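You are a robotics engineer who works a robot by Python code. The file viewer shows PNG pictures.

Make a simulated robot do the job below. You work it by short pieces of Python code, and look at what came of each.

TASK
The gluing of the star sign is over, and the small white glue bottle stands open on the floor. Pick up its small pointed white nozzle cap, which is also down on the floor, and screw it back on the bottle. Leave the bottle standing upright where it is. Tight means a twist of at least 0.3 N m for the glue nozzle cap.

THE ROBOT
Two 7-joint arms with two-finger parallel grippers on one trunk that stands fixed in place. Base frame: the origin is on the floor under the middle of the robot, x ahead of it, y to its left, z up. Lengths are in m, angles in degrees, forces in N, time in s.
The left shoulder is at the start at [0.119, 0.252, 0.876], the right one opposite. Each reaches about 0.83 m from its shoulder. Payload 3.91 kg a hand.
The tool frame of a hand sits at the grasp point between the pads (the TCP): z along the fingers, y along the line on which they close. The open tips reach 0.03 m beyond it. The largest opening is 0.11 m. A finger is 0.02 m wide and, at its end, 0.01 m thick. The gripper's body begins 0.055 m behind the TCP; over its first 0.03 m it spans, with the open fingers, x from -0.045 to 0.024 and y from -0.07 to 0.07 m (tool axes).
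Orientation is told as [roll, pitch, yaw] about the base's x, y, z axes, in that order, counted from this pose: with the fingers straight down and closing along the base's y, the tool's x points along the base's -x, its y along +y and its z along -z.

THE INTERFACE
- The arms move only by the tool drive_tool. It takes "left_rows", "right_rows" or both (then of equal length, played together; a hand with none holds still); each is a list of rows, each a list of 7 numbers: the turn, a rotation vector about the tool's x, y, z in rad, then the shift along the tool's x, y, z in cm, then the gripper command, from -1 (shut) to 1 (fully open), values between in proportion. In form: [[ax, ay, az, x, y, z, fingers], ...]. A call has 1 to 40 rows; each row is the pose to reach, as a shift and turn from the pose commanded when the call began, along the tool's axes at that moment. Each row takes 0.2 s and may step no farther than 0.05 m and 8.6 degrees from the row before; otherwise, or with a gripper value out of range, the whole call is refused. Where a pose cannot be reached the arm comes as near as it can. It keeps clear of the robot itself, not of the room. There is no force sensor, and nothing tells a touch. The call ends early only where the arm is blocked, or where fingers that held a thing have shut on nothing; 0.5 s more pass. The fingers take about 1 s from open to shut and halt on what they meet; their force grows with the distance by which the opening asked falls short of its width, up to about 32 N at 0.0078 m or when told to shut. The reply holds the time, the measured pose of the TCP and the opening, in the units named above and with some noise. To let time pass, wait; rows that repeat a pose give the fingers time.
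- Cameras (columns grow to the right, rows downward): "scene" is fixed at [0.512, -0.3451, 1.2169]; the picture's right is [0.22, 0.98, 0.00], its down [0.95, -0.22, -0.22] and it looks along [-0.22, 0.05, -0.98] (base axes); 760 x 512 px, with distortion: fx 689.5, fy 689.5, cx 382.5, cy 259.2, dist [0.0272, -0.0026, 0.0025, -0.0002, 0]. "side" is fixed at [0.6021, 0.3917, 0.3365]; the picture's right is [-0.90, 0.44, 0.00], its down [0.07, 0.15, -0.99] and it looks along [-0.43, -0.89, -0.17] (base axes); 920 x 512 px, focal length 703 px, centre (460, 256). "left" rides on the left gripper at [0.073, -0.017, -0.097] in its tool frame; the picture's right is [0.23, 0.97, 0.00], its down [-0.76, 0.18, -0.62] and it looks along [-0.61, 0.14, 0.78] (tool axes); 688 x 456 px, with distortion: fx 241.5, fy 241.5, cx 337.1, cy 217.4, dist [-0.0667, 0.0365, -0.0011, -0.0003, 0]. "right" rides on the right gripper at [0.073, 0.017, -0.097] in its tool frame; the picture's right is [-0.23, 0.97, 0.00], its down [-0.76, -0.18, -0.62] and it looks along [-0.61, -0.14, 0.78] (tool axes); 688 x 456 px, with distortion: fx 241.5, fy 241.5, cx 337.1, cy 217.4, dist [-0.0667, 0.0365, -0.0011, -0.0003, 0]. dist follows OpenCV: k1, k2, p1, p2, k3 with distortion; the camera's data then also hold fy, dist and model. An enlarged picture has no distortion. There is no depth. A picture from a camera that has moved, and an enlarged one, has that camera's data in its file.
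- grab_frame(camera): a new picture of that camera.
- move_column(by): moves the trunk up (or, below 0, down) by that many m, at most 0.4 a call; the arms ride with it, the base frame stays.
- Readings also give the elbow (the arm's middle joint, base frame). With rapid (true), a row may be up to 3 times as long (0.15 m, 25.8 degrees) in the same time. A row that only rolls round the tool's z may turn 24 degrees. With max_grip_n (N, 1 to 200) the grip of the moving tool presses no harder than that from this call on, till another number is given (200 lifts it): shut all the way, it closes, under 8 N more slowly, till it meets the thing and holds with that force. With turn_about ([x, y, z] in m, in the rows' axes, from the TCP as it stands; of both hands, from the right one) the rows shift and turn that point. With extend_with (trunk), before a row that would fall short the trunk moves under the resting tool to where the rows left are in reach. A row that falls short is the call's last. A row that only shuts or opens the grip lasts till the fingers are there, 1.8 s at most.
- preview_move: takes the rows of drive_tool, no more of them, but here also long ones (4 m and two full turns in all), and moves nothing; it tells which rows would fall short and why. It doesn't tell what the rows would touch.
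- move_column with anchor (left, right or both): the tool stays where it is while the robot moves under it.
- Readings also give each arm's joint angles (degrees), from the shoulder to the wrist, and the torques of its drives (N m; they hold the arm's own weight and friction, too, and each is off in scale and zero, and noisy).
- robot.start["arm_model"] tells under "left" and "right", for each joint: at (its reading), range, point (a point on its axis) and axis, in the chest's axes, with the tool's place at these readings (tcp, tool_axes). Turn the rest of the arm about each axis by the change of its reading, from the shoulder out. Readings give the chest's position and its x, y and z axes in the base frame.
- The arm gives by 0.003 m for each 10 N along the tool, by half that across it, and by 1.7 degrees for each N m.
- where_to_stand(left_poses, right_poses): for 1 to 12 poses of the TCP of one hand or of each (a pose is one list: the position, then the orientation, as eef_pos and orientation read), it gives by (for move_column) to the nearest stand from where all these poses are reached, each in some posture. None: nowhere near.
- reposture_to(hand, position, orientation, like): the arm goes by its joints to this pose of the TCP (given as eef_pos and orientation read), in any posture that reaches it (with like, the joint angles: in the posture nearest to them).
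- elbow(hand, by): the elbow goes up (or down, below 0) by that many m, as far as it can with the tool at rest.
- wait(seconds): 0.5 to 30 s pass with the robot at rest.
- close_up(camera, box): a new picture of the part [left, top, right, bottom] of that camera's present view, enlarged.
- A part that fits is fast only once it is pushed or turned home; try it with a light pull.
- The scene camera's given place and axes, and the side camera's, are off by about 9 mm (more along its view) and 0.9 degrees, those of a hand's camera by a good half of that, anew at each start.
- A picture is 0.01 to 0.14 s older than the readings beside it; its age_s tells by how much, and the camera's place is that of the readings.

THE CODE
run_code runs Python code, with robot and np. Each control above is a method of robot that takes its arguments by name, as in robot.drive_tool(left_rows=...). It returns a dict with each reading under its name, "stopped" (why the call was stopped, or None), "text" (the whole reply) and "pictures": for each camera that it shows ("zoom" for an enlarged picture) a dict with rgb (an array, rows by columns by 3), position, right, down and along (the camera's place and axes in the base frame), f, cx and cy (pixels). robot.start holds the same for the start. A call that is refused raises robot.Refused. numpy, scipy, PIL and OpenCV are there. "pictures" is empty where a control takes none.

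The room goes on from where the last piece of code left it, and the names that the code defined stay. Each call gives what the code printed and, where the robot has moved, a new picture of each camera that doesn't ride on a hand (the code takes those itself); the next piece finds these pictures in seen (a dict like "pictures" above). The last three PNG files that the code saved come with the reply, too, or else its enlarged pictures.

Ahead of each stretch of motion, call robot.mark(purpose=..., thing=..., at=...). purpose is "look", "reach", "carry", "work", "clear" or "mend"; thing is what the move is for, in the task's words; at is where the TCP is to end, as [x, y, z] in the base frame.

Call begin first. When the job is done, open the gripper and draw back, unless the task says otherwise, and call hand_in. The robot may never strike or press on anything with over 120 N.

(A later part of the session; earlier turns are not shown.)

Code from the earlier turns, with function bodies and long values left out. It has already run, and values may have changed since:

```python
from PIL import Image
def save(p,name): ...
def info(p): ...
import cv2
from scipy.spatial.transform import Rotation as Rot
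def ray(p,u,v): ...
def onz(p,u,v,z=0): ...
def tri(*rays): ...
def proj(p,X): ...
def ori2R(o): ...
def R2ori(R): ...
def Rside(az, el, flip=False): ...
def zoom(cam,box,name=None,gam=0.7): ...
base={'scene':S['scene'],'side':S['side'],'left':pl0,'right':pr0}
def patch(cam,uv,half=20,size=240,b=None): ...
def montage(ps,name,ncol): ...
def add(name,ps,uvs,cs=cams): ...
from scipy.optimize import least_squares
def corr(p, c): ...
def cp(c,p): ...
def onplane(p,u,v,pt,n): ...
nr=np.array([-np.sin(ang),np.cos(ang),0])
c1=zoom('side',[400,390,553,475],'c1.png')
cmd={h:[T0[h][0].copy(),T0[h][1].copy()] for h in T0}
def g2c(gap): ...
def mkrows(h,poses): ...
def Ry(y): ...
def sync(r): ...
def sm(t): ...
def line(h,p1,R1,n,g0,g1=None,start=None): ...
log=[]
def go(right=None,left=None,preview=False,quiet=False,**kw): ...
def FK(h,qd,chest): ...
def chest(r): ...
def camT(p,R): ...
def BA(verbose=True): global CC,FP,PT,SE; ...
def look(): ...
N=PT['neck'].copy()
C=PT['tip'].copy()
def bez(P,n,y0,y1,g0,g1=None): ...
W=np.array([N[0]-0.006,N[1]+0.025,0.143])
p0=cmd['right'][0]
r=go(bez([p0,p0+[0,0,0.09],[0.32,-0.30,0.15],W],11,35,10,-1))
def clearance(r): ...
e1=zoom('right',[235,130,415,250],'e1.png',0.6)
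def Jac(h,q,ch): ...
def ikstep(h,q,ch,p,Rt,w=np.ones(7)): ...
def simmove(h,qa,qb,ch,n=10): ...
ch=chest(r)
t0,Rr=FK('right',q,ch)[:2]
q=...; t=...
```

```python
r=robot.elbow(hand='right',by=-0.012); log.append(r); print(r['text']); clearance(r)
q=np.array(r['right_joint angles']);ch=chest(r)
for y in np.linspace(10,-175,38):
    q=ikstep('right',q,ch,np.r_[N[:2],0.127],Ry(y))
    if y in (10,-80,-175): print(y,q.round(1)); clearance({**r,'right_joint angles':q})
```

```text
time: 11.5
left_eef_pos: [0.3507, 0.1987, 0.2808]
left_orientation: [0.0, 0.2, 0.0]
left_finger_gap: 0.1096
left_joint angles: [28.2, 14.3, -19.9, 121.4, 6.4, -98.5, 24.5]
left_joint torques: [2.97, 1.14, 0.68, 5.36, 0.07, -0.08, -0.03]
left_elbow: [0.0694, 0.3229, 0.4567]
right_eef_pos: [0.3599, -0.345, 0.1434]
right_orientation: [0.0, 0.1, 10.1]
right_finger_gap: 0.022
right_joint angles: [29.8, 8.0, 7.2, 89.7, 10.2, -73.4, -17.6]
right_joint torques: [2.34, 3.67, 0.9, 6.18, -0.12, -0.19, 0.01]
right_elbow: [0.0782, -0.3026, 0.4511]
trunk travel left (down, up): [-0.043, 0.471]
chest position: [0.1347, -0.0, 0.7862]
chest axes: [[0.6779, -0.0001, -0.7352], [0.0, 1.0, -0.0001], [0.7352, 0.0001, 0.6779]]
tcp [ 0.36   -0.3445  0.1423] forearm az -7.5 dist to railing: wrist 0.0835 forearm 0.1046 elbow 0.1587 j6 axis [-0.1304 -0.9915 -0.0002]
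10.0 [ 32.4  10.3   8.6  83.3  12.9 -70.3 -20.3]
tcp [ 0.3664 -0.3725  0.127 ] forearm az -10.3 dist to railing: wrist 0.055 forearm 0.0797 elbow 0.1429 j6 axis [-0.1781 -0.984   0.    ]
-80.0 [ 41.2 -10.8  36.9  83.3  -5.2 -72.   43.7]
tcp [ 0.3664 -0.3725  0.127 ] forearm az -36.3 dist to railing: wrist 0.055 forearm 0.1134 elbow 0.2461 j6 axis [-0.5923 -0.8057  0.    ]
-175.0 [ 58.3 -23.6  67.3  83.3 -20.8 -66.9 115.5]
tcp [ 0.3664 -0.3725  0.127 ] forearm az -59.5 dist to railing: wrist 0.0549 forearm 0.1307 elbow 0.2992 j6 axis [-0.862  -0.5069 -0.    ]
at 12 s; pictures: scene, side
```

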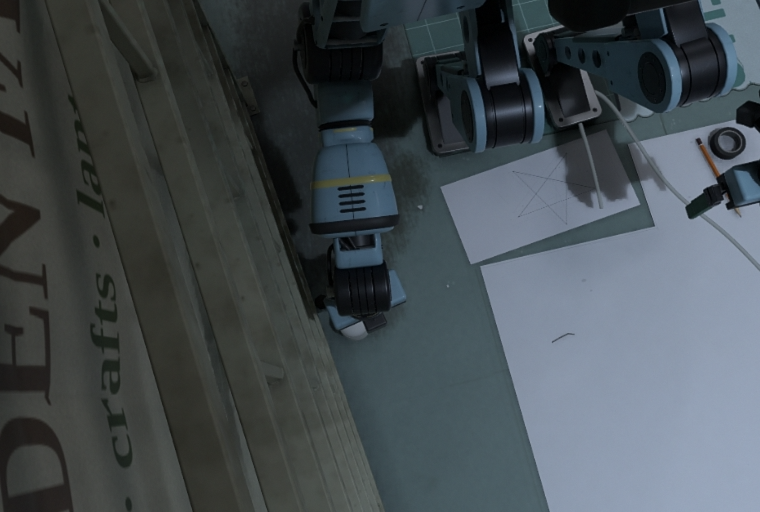

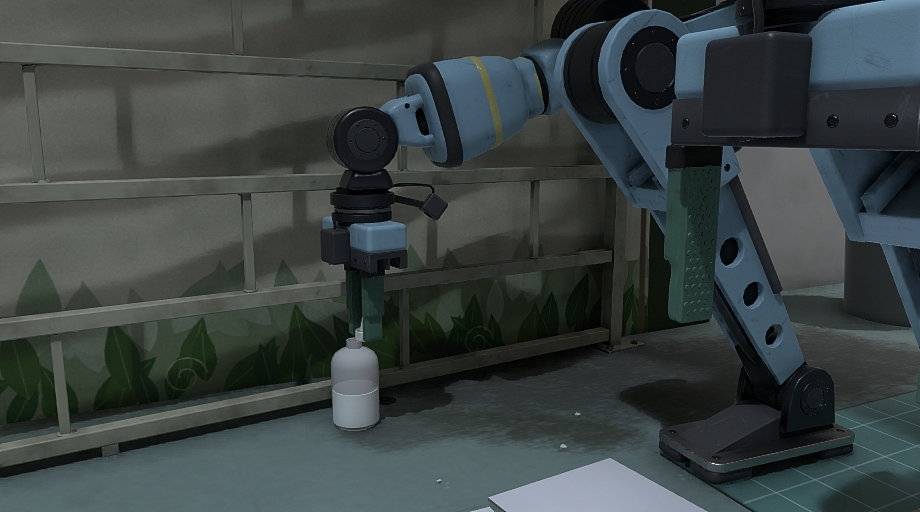

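```python
cmd['right'][0]=np.array([0.3602,-0.3462,0.1426])
p0=cmd['right'][0]
r=go(bez([p0,[N[0],N[1],0.142],[N[0],N[1],0.1375]],6,10,10,-1)); clearance(r)
look(); pr4=base['right']
e1=zoom('right',[280,130,395,206],'e1.png',0.7); e2=zoom('side',[285,285,438,370],'e2.png',0.6)
e3=zoom('side',[250,90,550,310],'e3.png',0.6)
```

```text
time: 13.0
left_eef_pos: [0.3507, 0.1987, 0.2808]
left_orientation: [0.0, 0.2, 0.0]
left_finger_gap: 0.1096
left_joint angles: [28.2, 14.3, -19.9, 121.4, 6.4, -98.5, 24.5]
left_joint torques: [3.25, 0.88, 0.57, 5.25, 0.02, -0.04, -0.04]
left_elbow: [0.0694, 0.3229, 0.4567]
right_eef_pos: [0.3669, -0.372, 0.1378]
right_orientation: [-0.1, 0.1, 10.1]
right_finger_gap: 0.022
right_joint angles: [31.6, 10.6, 8.7, 86.1, 13.0, -72.3, -19.8]
right_joint torques: [2.13, 4.85, 1.38, 5.63, 0.04, 0.0, -0.08]
right_elbow: [0.0881, -0.3191, 0.449]
right joints allow a turn about the tool's z of: [70.0, -260.0]
trunk travel left (down, up): [-0.043, 0.471]
chest position: [0.1347, -0.0001, 0.7863]
chest axes: [[0.6779, 0.0, -0.7351], [0.0, 1.0, 0.0], [0.7351, 0.0, 0.6779]] 
stopped: None
tcp [ 0.3667 -0.3727  0.138 ] forearm az -9.7 dist to railing: wrist 0.0551 forearm 0.0793 elbow 0.1419 j6 axis [-0.1683 -0.9857  0.0017]
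at 13 s; pictures: scene, side, e1.png, e2.png, e3.png
```

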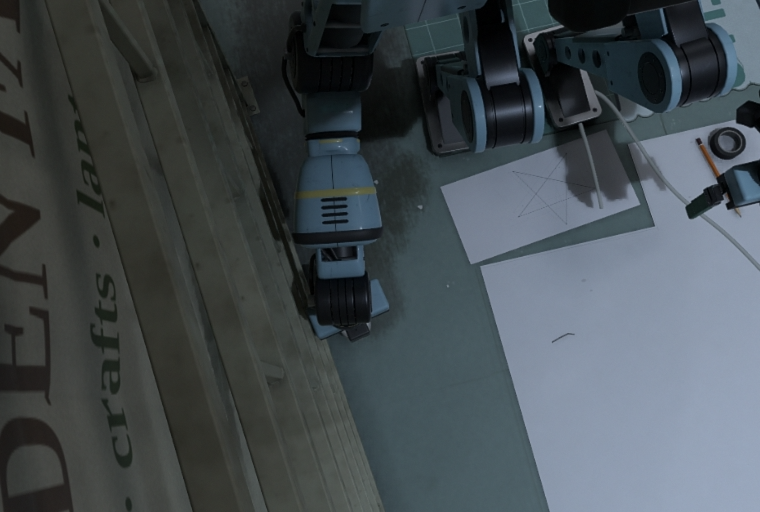

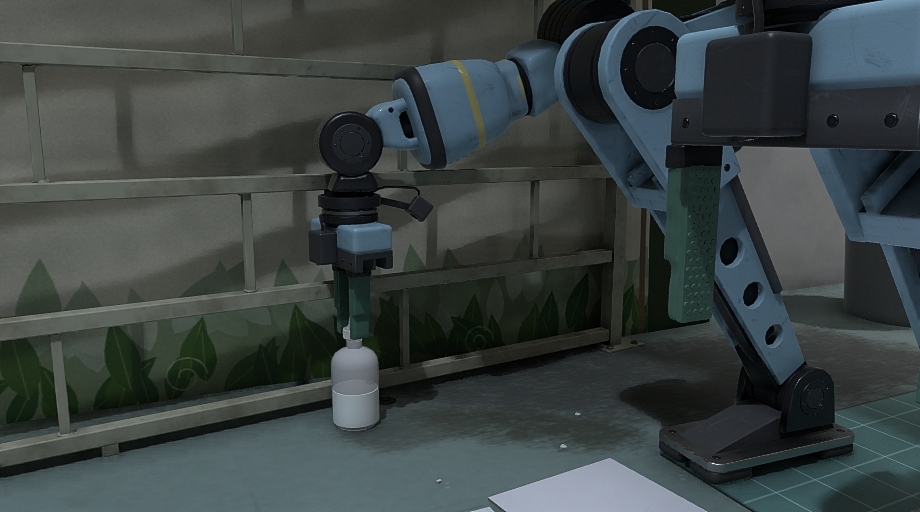

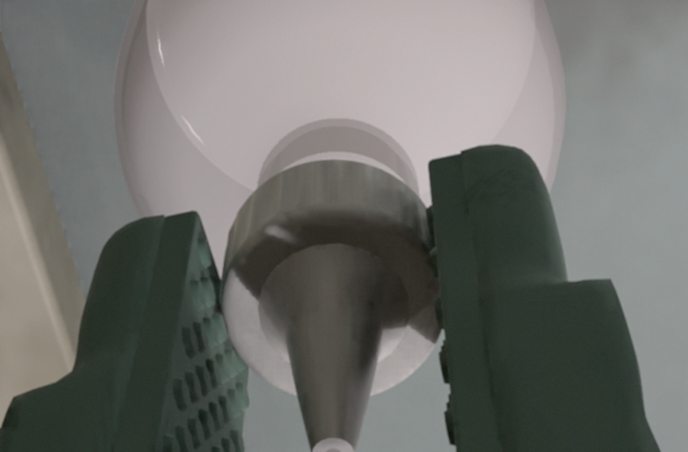

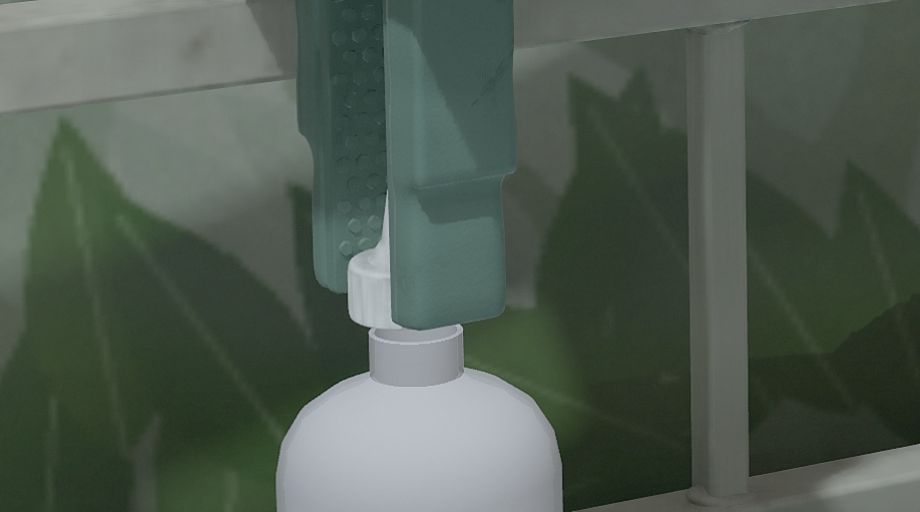

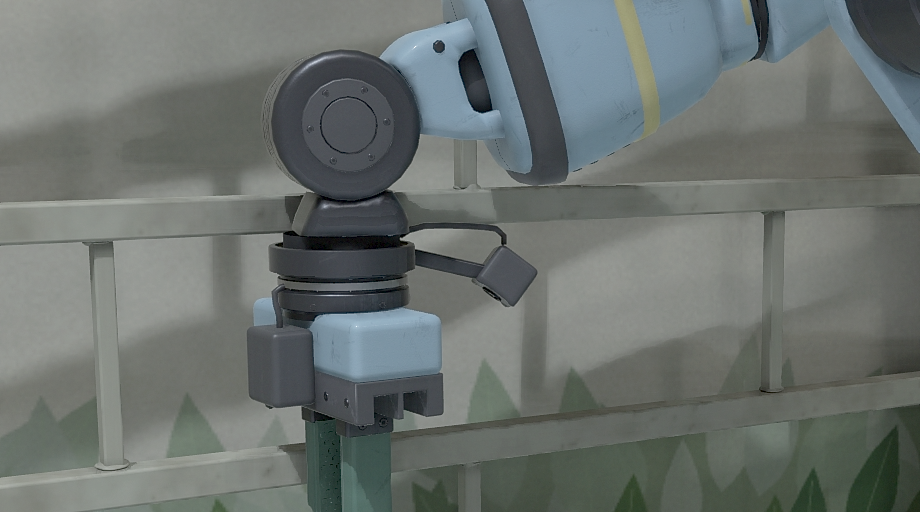

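```python
def circ(c,rad,n=720):
    a=np.linspace(0,2*np.pi,n); return np.array(c)+rad*np.stack([np.cos(a),np.sin(a),0*a],1)
def cres(p,uvs,c,rad): return [ (np.linalg.norm(onz(p,u,v,c[2])[:2]-c[:2])-rad) for u,v in uvs]
def sil(p,uv,c):
    o,d=ray(p,*uv); n=np.cross(d,[0,0,1.]); n/=np.linalg.norm(n); return (o-c)@n
qs=cp('side',e2); qh=cp('right',e1); tn=camT(pr4,Ry(10))
rn=(sil(qs,(463.5,350),N)-sil(qs,(369.5,352),N))/2; print('neck r',rn,sil(qs,(463.5,350),N),sil(qs,(369.5,352),N))
qq=cp('side',c1); rc=(sil(qq,(413,300),C)-sil(qq,(290,300),C))/2; print('cap r',rc)
def res(x):
    dt=x[:3]; capt=x[3:6]; zb=x[6]
    q=dict(qh); q['position']=qh['position']+dt; t=tn+dt; cb=t+Ry(10)@capt
    r=cres(q,[(338,118),(262,172),(416,180),(290,134),(385,134)],np.r_[N[:2],zb],rn)
    r+=cres(q,[(335,151.5)],N,rn)
    r+=cres(qs,[(417,386.5)],np.r_[N[:2],zb],rn)
    r+=cres(q,[(332,160),(231,226),(421,203),(265,182),(390,174)],cb,rc)
    r+=[sil(qs,(348,290),cb)+rc]+[0.3*cres(qs,[(385,327.5)],cb,rc)[0]]
    o,d=ray(q,332,459); r+=list(np.cross(cb+[0,0,0.0349]-o,d))
    for uv,sx,sy in [((392,321),-1,1)]:
        o,d=ray(qs,*uv); r+=list(np.cross(t+Ry(10)@[sx*FP[0],sy*(0.011+FP[2]),FP[1]]-o,d))
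    r+=[capt[2]-0.0324]
    return np.array(r)*1000
s=least_squares(res,[0,0,0,0,0,0.0324,0.093],x_scale=.001); print(s.x,s.fun.round(2))
t=tn+s.x[:3]; cb=t+Ry(10)@s.x[3:6]; print('tcp',t,'cap bottom',cb,'offset',cb-N)
```

```text
neck r 0.009005629197008945 0.008766758119465604 -0.009244500274552288
cap r 0.01137482727711818
[ 0.0012 -0.0008  0.0008 -0.0002 -0.0001  0.0323  0.0932] [ 0.08 -0.15 -0.16 -0.07 -0.11  0.03  0.01  0.08  0.05 -0.13  0.05  0.11
 -0.04 -0.09  0.12 -0.16  0.09  0.05 -0.04  0.08 -0.11]
tcp [ 0.3677 -0.3729  0.1378] cap bottom [ 0.3679 -0.373   0.1055] offset [ 0.0016 -0.0005  0.0039]
at 13 s; pictures: none, as the robot has not moved
```

```python
capt=s.x[3:6].copy()
cmd['right'][0]=t.copy()
A=np.array([t[0]-0.0014,t[1]+0.0004])
r=go([(np.r_[A,z],Ry(10),-1) for z in (0.1368,0.1355,0.134,0.1322,0.1305,0.129,0.128)]); clearance(r)
def views(tag=''):
    global e1,e2
    look()
    e1=zoom('right',[265,120,415,220],'e1.png',0.7); e2=zoom('side',[285,285,438,370],'e2.png',0.6)
    print('camT',camT(base['right'],cmd['right'][1]),'cmd',cmd['right'][0])
e1_h,e2_h=e1,e2
views()
```

```text
time: 14.5
left_eef_pos: [0.3506, 0.1988, 0.2809]
left_orientation: [0.0, 0.1, 0.0]
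left_finger_gap: 0.1096
left_joint angles: [28.2, 14.3, -19.9, 121.4, 6.4, -98.5, 24.5]
left_joint torques: [3.29, 0.75, 0.66, 5.19, 0.02, 0.03, -0.02]
left_elbow: [0.0694, 0.3229, 0.4567]
right_eef_pos: [0.3668, -0.3714, 0.1319]
right_orientation: [0.0, 0.2, 10.1]
right_finger_gap: 0.022
right_joint angles: [32.0, 10.5, 8.5, 84.4, 13.0, -71.1, -20.0]
right_joint torques: [2.67, 3.79, 0.58, 3.84, 0.1, 0.36, -0.07]
right_elbow: [0.0909, -0.3179, 0.4498]
right joints allow a turn about the tool's z of: [70.0, -260.0]
trunk travel left (down, up): [-0.043, 0.471]
chest position: [0.1344, 0.0001, 0.7864]
chest axes: [[0.6782, -0.0002, -0.7349], [0.0, 1.0, -0.0003], [0.7349, 0.0002, 0.6782]] 
stopped: None
tcp [ 0.3655 -0.3719  0.1312] forearm az -9.9 dist to railing: wrist 0.0556 forearm 0.0799 elbow 0.1424 j6 axis [-0.1717 -0.9851  0.0004]
camT [ 0.3663 -0.3734  0.1302] cmd [ 0.3663 -0.3725  0.128 ]
at 15 s; pictures: scene, side, e1.png, e2.png
```

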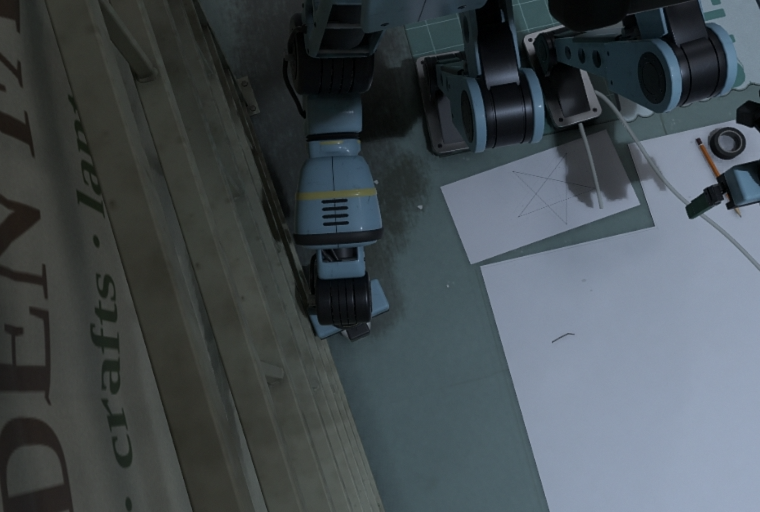

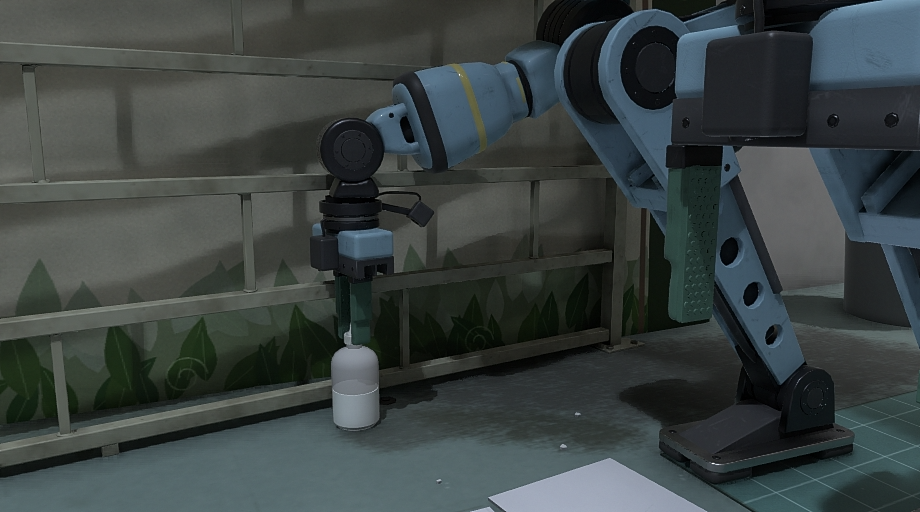

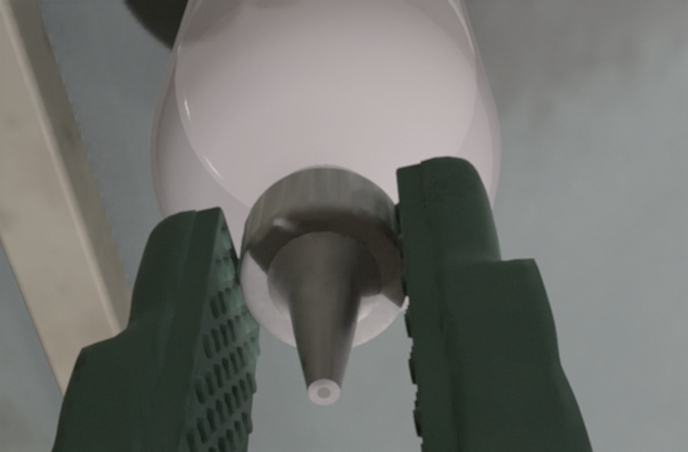

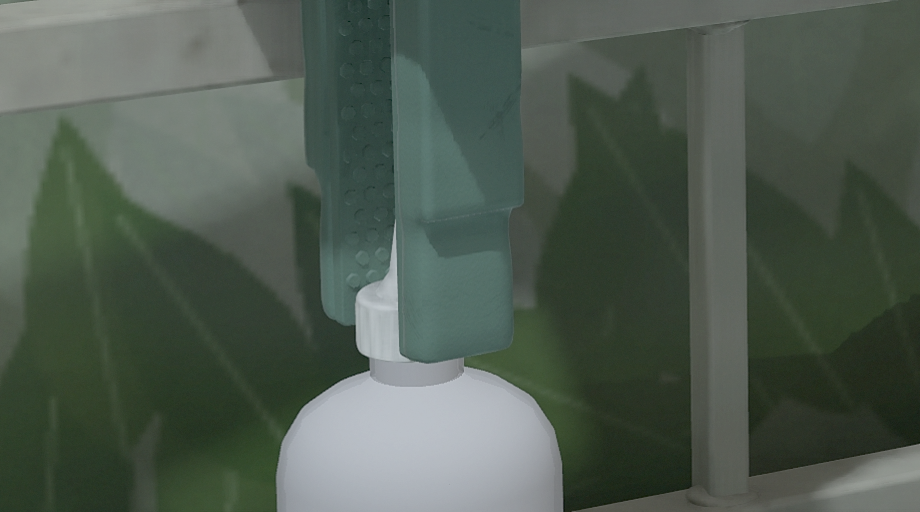

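```python
def turn(y0,y1,z,g=-1,step=12):
    n=int(np.ceil(abs(y1-y0)/step)); return [(np.r_[A,z],Ry(y),g) for y in np.linspace(y0,y1,n+1)[1:]]
tx=go(turn(10,-175,0.128),preview=True)
def short(r):
    print(r['time'],r['right_eef_pos'],r['right_orientation'],r['right_finger_gap'],r['right_joint angles'],r['right_joint torques'])
    for l in r['text'].split('\n'):
        if not l.startswith(('time','left_','right_','trunk','chest')): print(l)
robot.mark(purpose='work',thing='glue nozzle cap',at=[float(A[0]),float(A[1]),0.128])
e1_s,e2_s=e1,e2
r=go(turn(10,-80,0.128,step=10),quiet=True); short(r); clearance(r); views()
```

```text
every row is in reach
16.7 [0.3667, -0.3718, 0.1303] [0.3, -0.1, -79.9] 0.022 [37.9, -6.9, 30.4, 84.4, -1.0, -72.6, 48.9] [2.32, 0.74, -0.62, 4.54, 0.12, 0.25, 0.02]
right joints allow a turn about the tool's z of: [0.0, -350.0]
tcp [ 0.3651 -0.372   0.1302] forearm az -30.7 dist to railing: wrist 0.0558 forearm 0.108 elbow 0.2283 j6 axis [-0.5118 -0.8591 -0.0027]
camT [ 0.3645 -0.374   0.1303] cmd [ 0.3663 -0.3725  0.128 ]
at 17 s; pictures: scene, side, e1.png, e2.png
```

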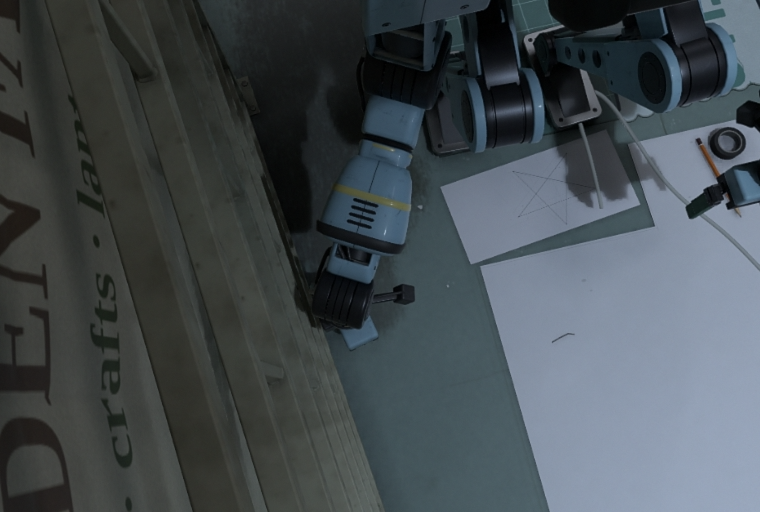

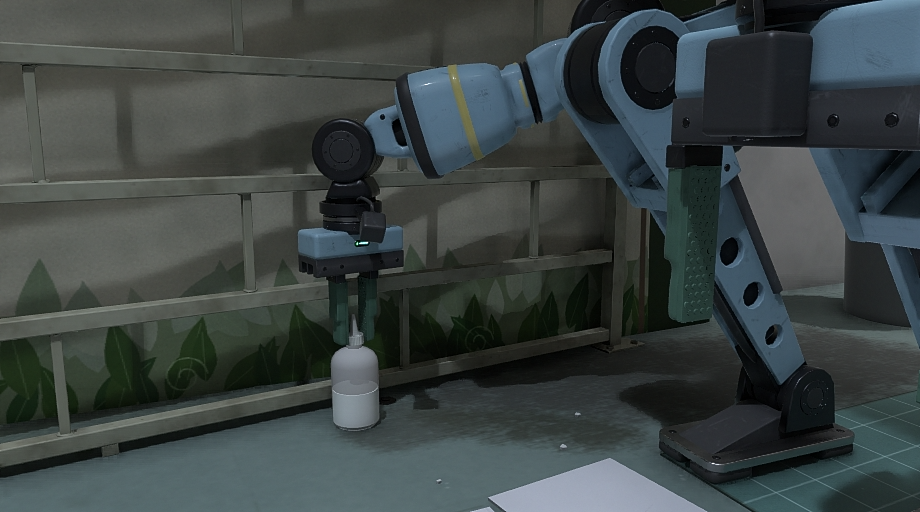

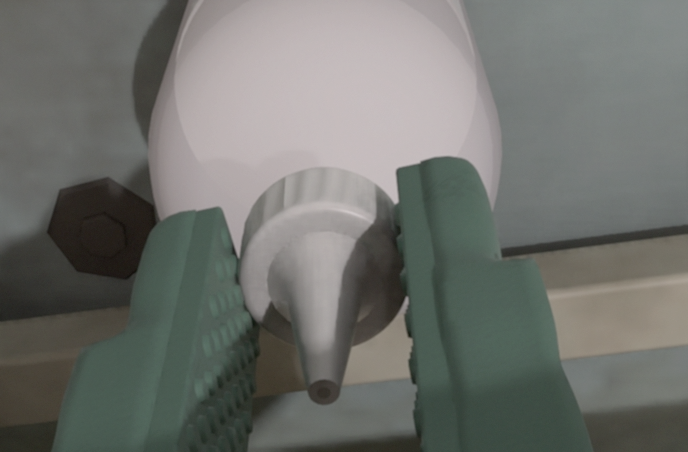

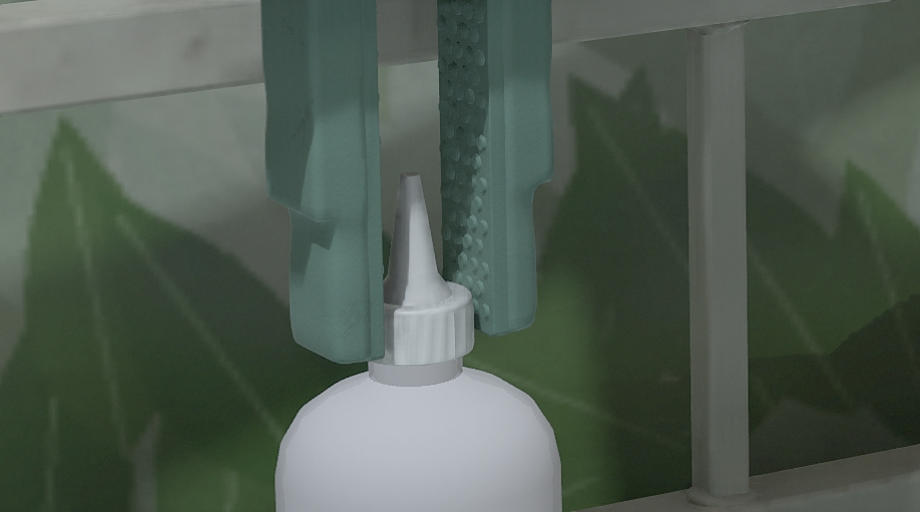

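```python
e2_90=e2
def turnz(y0,y1,z0,z1,g=-1,step=8):
    n=int(np.ceil(abs(y1-y0)/step)); return [(np.r_[A,z],Ry(y),g) for y,z in zip(np.linspace(y0,y1,n+1)[1:],np.linspace(z0,z1,n+1)[1:])]
r=go(turnz(-80,-170,0.128,0.127,step=8.3),quiet=True); short(r); clearance(r); views()
```

```text
19.2 [0.3668, -0.3716, 0.1297] [0.2, 0.0, -169.7] 0.022 [38.7, -7.6, 31.6, 83.9, -2.1, -72.4, 137.9] [1.91, 0.82, -0.64, 4.54, 0.05, 0.14, -0.07]
right joints allow a turn about the tool's z of: [0.0, -360.0]
tcp [ 0.3663 -0.3724  0.1309] forearm az -31.8 dist to railing: wrist 0.0558 forearm 0.1093 elbow 0.2319 j6 axis [-0.5259 -0.8505  0.002 ]
camT [ 0.3664 -0.3719  0.1289] cmd [ 0.3663 -0.3725  0.127 ]
at 19 s; pictures: scene, side, e1.png, e2.png
```

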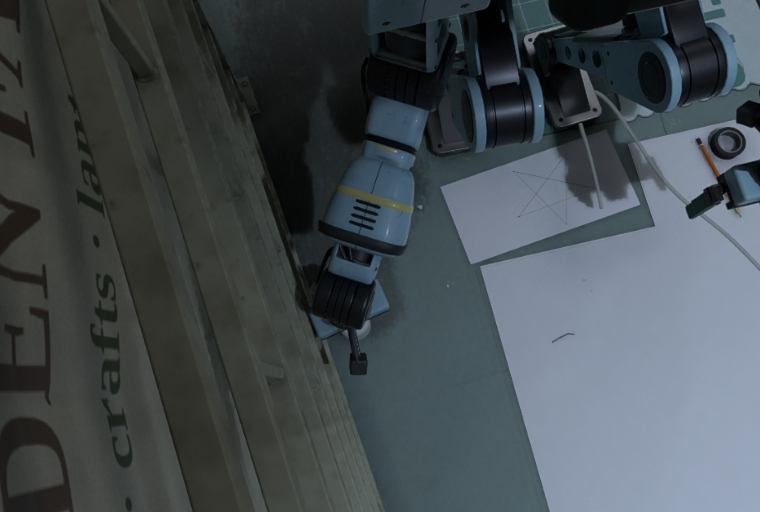

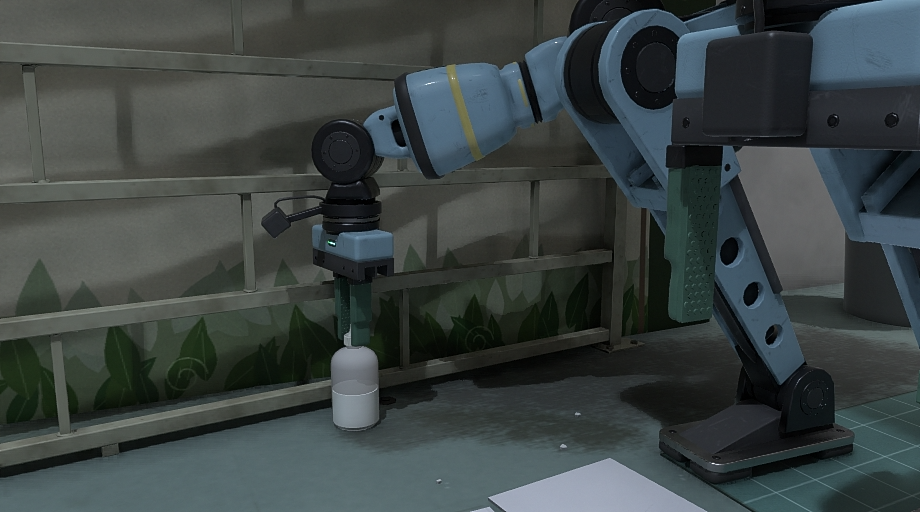

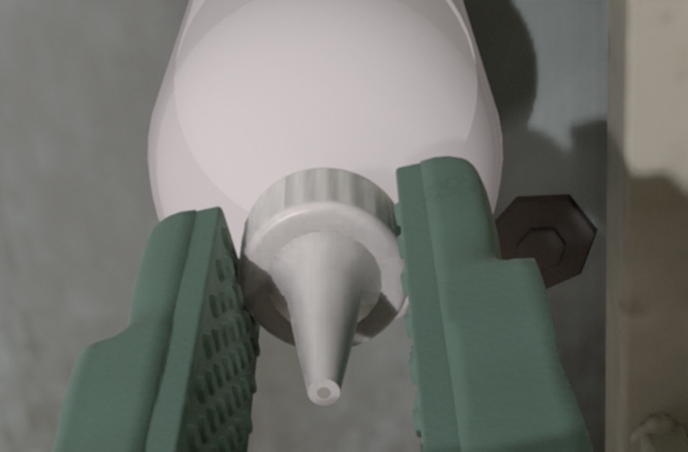

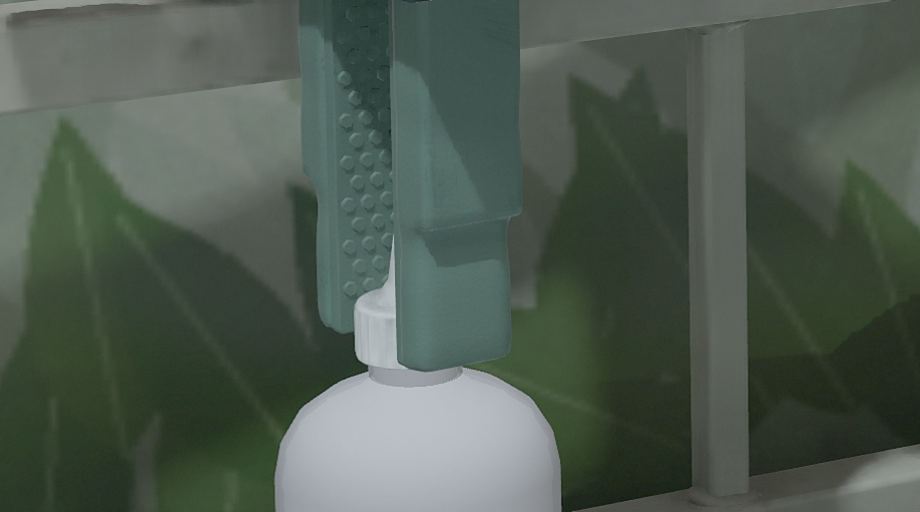

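```python
e2_180=e2
r=go([(np.r_[A,0.1292],Ry(-170),-1),(np.r_[A,0.1297],Ry(-170),g2c(0.044)),(np.r_[A,0.1297],Ry(-170),g2c(0.044))],quiet=True); short(r)
def windback(r,yaw,pos=None):
    q=list(r['right_joint angles']); q[6]-=(yaw-r['right_orientation'][2])%360
    pos=pos if pos is not None else r['right_eef_pos']
    r2=robot.reposture_to(hand='right',position=[float(v) for v in pos],orientation=[0,0,yaw],like=q); log.append(r2)
    cmd['right']=[np.array(pos,float),Ry(yaw)]
    return r2
if r['right_finger_gap']>0.04:
    r=windback(r,35,[0.3665,-0.372,0.1298]); short(r); clearance(r)
views()
```

```text
20.1 [0.3658, -0.3722, 0.1302] [0.1, 0.2, -170.2] 0.0441 [38.5, -7.9, 31.8, 84.1, -2.1, -72.4, 138.2] [3.06, 2.16, -0.87, 6.05, 0.0, -0.06, -0.05]
right joints allow a turn about the tool's z of: [0.0, -360.0]
25.1 [0.3667, -0.3716, 0.1307] [0.0, -0.2, 34.8] 0.0441 [37.8, -6.1, 29.4, 83.9, -0.5, -72.6, -64.7] [2.7, 2.21, -0.36, 5.77, -0.04, -0.17, -0.03]
tcp [ 0.3663 -0.3714  0.1305] forearm az -29.8 dist to railing: wrist 0.0559 forearm 0.107 elbow 0.2247 j6 axis [-0.4972 -0.8676 -0.0019]
camT [ 0.3674 -0.3735  0.1286] cmd [ 0.3665 -0.372   0.1298]
at 25 s; pictures: scene, side, e1.png, e2.png
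```

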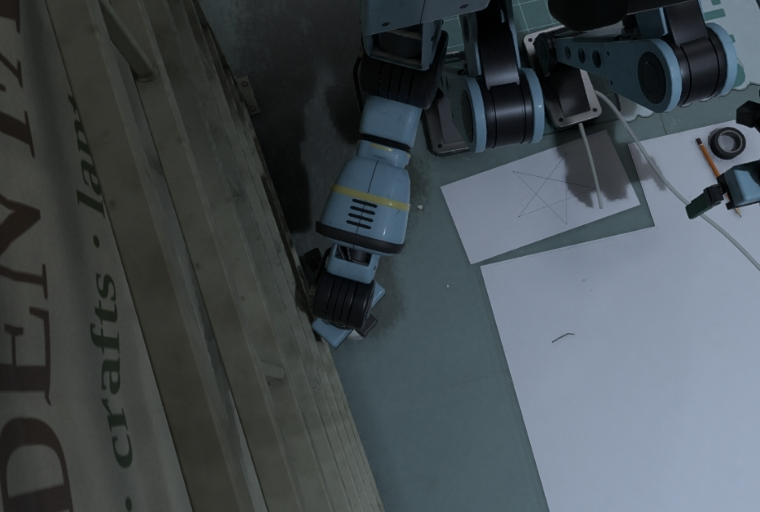

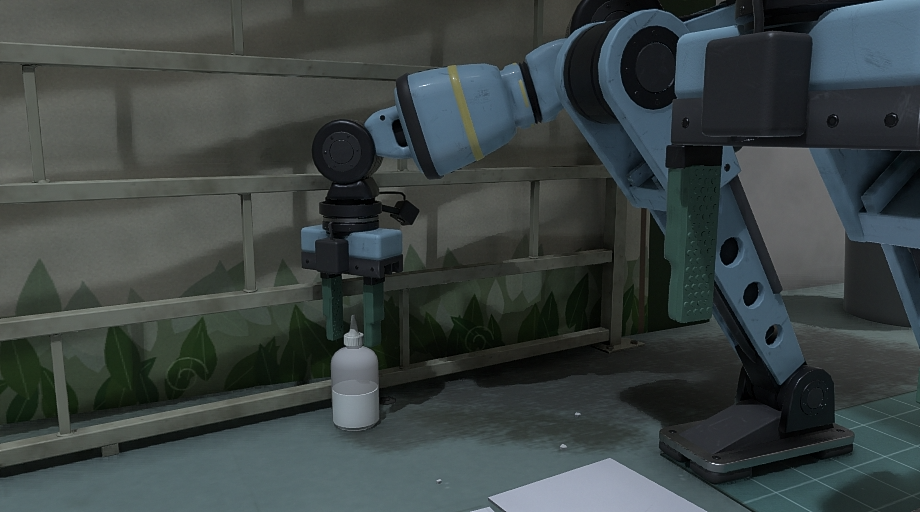

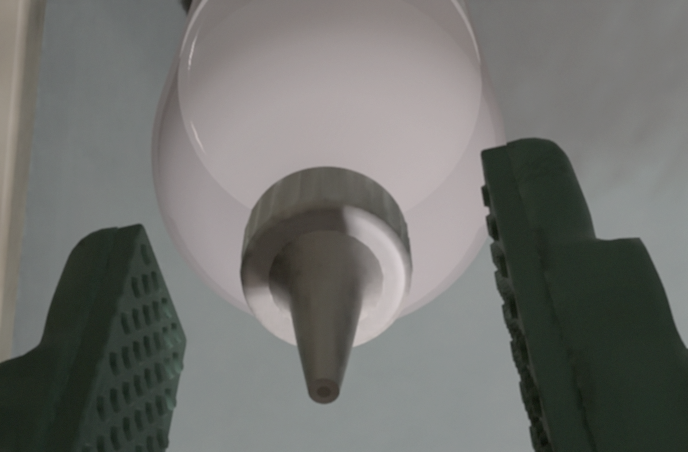

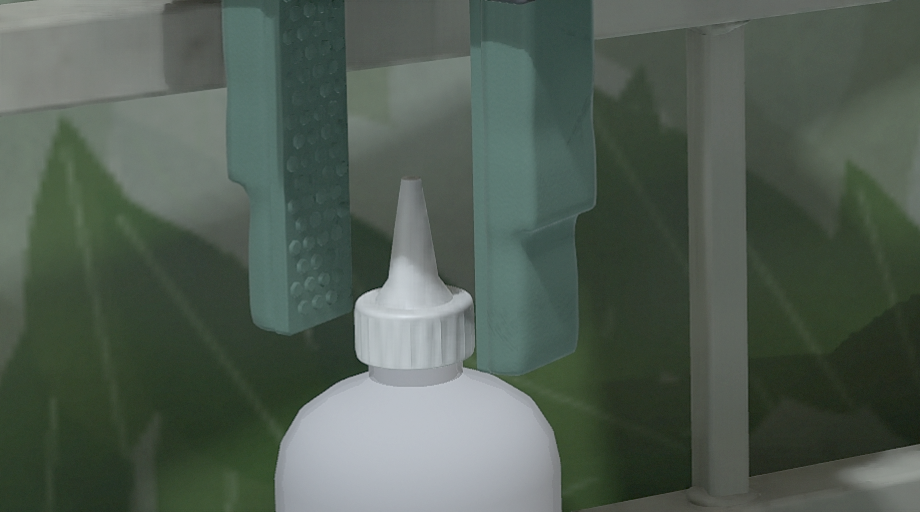

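```python
A=cmd['right'][0][:2].copy(); e2_free=e2
r=go([(np.r_[A,0.1297],Ry(35),-1)]*4+[(np.r_[A,0.128],Ry(35),-1)]+turnz(35,-70,0.1268,0.1258,step=8.3),quiet=True); short(r); clearance(r); views()
```

```text
29.6 [0.3675, -0.3723, 0.1292] [0.0, -0.3, -70.0] 0.0218 [38.4, -7.0, 30.7, 83.6, -1.7, -72.1, 39.1] [1.95, 0.42, -0.65, 4.3, 0.05, 0.06, -0.01]
right joints allow a turn about the tool's z of: [0.0, -340.0]
tcp [ 0.3664 -0.3724  0.1297] forearm az -30.9 dist to railing: wrist 0.0563 forearm 0.1087 elbow 0.229 j6 axis [-0.5131 -0.8583  0.0038]
camT [ 0.3678 -0.3722  0.1279] cmd [ 0.3665 -0.372   0.1258]
at 30 s; pictures: scene, side, e1.png, e2.png
```

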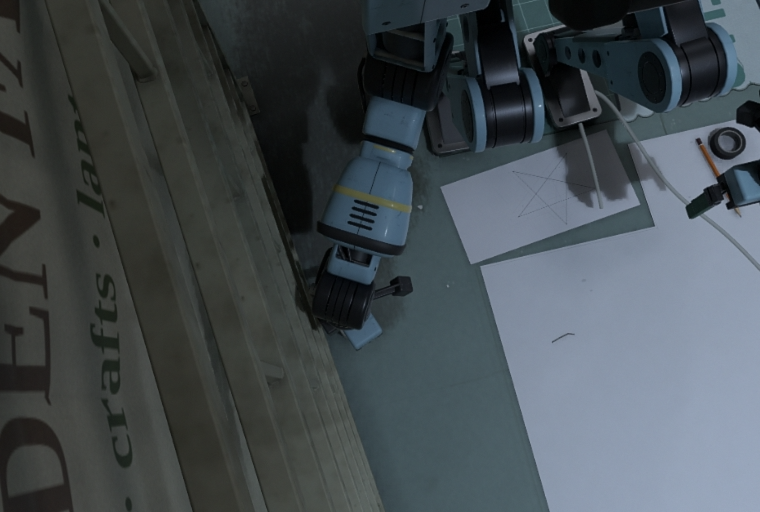

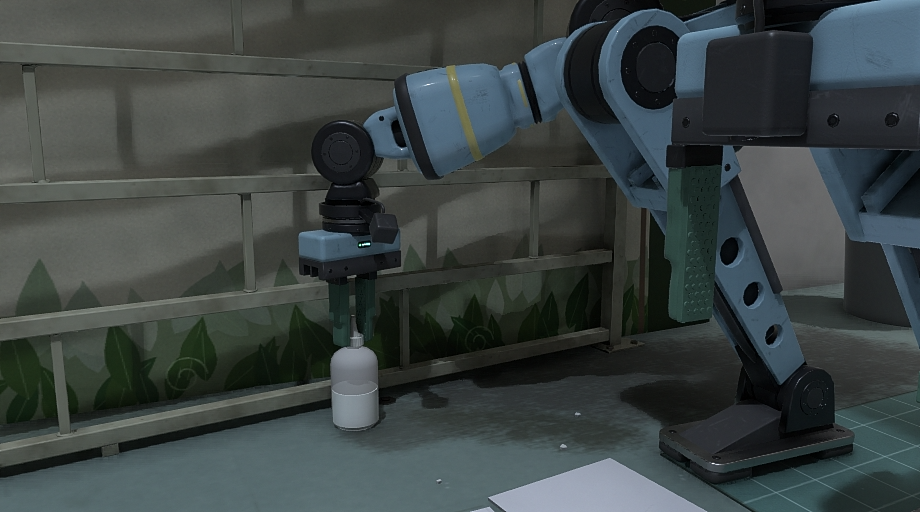

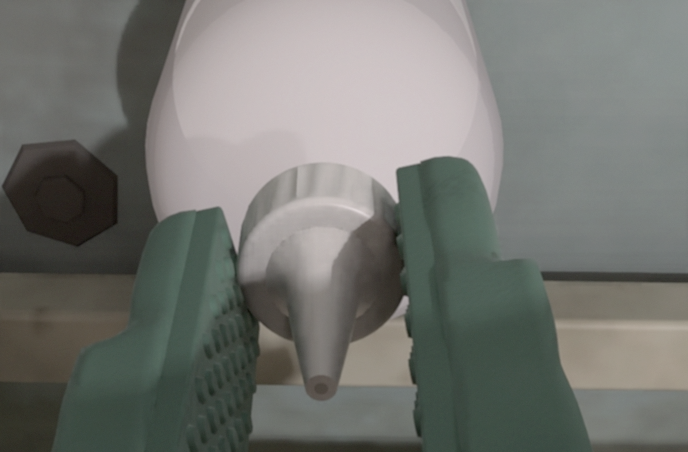

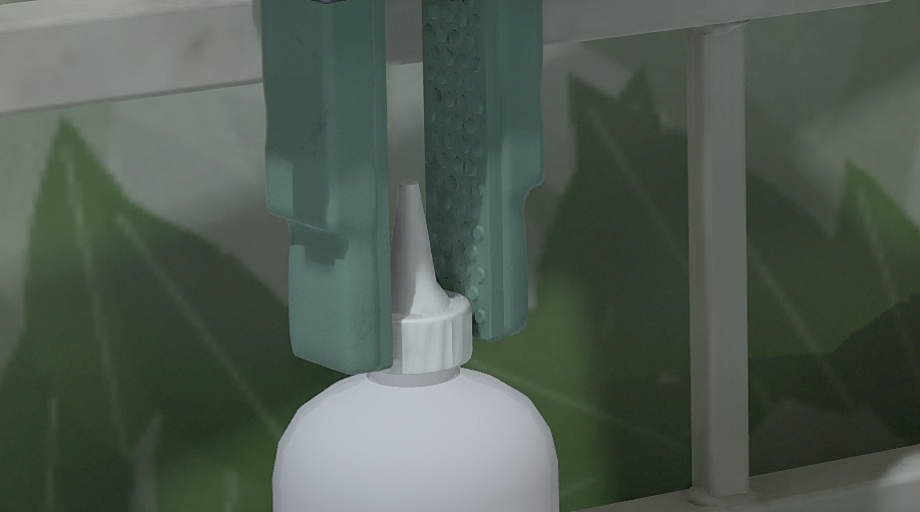

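```python
y=-70; z=0.1258
for y1 in (-106,-142,-178):
    r=go(turnz(y,y1,z,z-0.0004,step=8.3),quiet=True); y=y1; z-=0.0004; short(r)
    if r['stopped'] or abs(r['right_joint torques'][6]+0.04)>0.12: break
views()
```

```text
31.1 [0.3677, -0.3722, 0.1289] [-0.1, -0.1, -106.1] 0.0218 [39.1, -7.9, 32.1, 83.5, -2.4, -72.5, 74.0] [2.86, 0.4, -1.27, 4.25, 0.07, 0.22, 0.01]
right joints allow a turn about the tool's z of: [0.0, -360.0]
32.4 [0.3665, -0.3728, 0.1288] [0.1, -0.3, -142.1] 0.0218 [38.8, -7.2, 31.1, 83.3, -1.9, -72.4, 110.8] [2.72, 1.4, -0.99, 4.03, 0.12, 0.32, 0.01]
right joints allow a turn about the tool's z of: [0.0, -360.0]
33.8 [0.3662, -0.3727, 0.1285] [-0.1, 0.0, -177.8] 0.0218 [38.6, -6.8, 30.8, 83.1, -1.3, -72.3, 146.8] [1.32, 1.86, -0.47, 3.37, -0.21, 0.31, 0.01]
right joints allow a turn about the tool's z of: [0.0, -360.0]
camT [ 0.367  -0.3728  0.1267] cmd [ 0.3665 -0.372   0.1246]
at 34 s; pictures: scene, side, e1.png, e2.png
```

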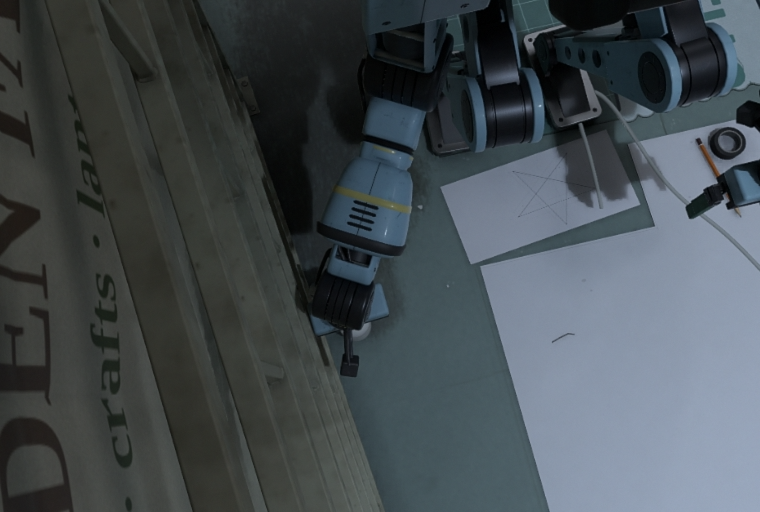

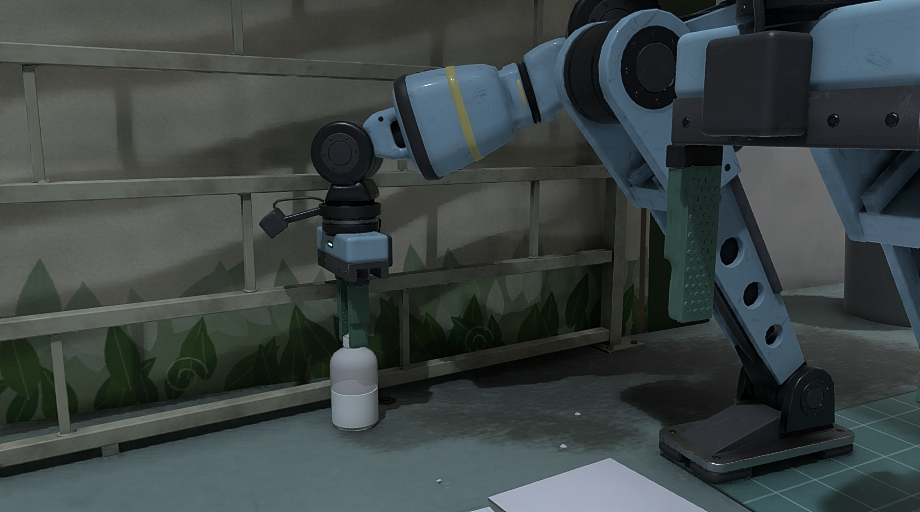

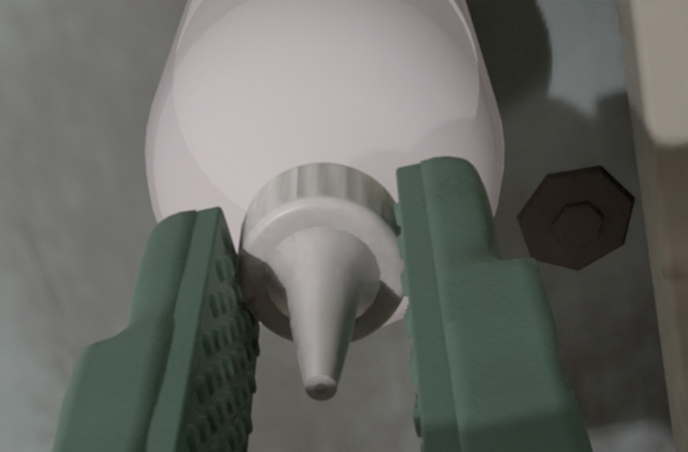

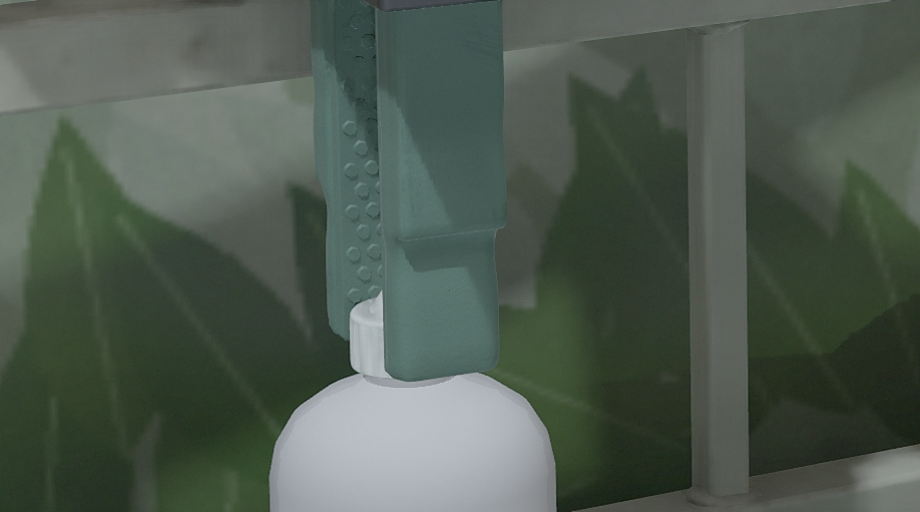

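```python
r=go([(np.r_[A,0.1275],Ry(-178),-1),(np.r_[A,0.128],Ry(-178),g2c(0.044)),(np.r_[A,0.128],Ry(-178),g2c(0.044))],quiet=True); short(r)
if r['right_finger_gap']>0.04:
    r=windback(r,35,[0.3668,-0.3719,0.128]); short(r); clearance(r)
views()
Image.fromarray(np.hstack([cv2.resize((255*(p['rgb'][160:470,260:570]/255.)**0.8).astype(np.uint8),None,fx=2,fy=2,interpolation=cv2.INTER_CUBIC) for p in (e2_free,e2)])).save('cmp.png')
```

```text
34.6 [0.3662, -0.3728, 0.1284] [-0.1, 0.0, -177.8] 0.0441 [38.5, -6.9, 30.8, 83.2, -1.4, -72.3, 146.8] [3.2, 1.31, -0.86, 6.14, -0.06, -0.03, -0.02]
right joints allow a turn about the tool's z of: [0.0, -360.0]
40.0 [0.3663, -0.3719, 0.1284] [0.0, -0.1, 34.9] 0.0441 [37.4, -5.0, 27.9, 83.4, 0.5, -72.4, -63.3] [2.83, 1.75, -0.59, 6.21, -0.15, -0.04, -0.01]
tcp [ 0.367  -0.3712  0.1276] forearm az -28.4 dist to railing: wrist 0.0555 forearm 0.1048 elbow 0.2187 j6 axis [-0.4765 -0.8791 -0.0038]
camT [ 0.3666 -0.3734  0.1281] cmd [ 0.3668 -0.3719  0.128 ]
at 40 s; pictures: scene, side, e1.png, e2.png, cmp.png
```

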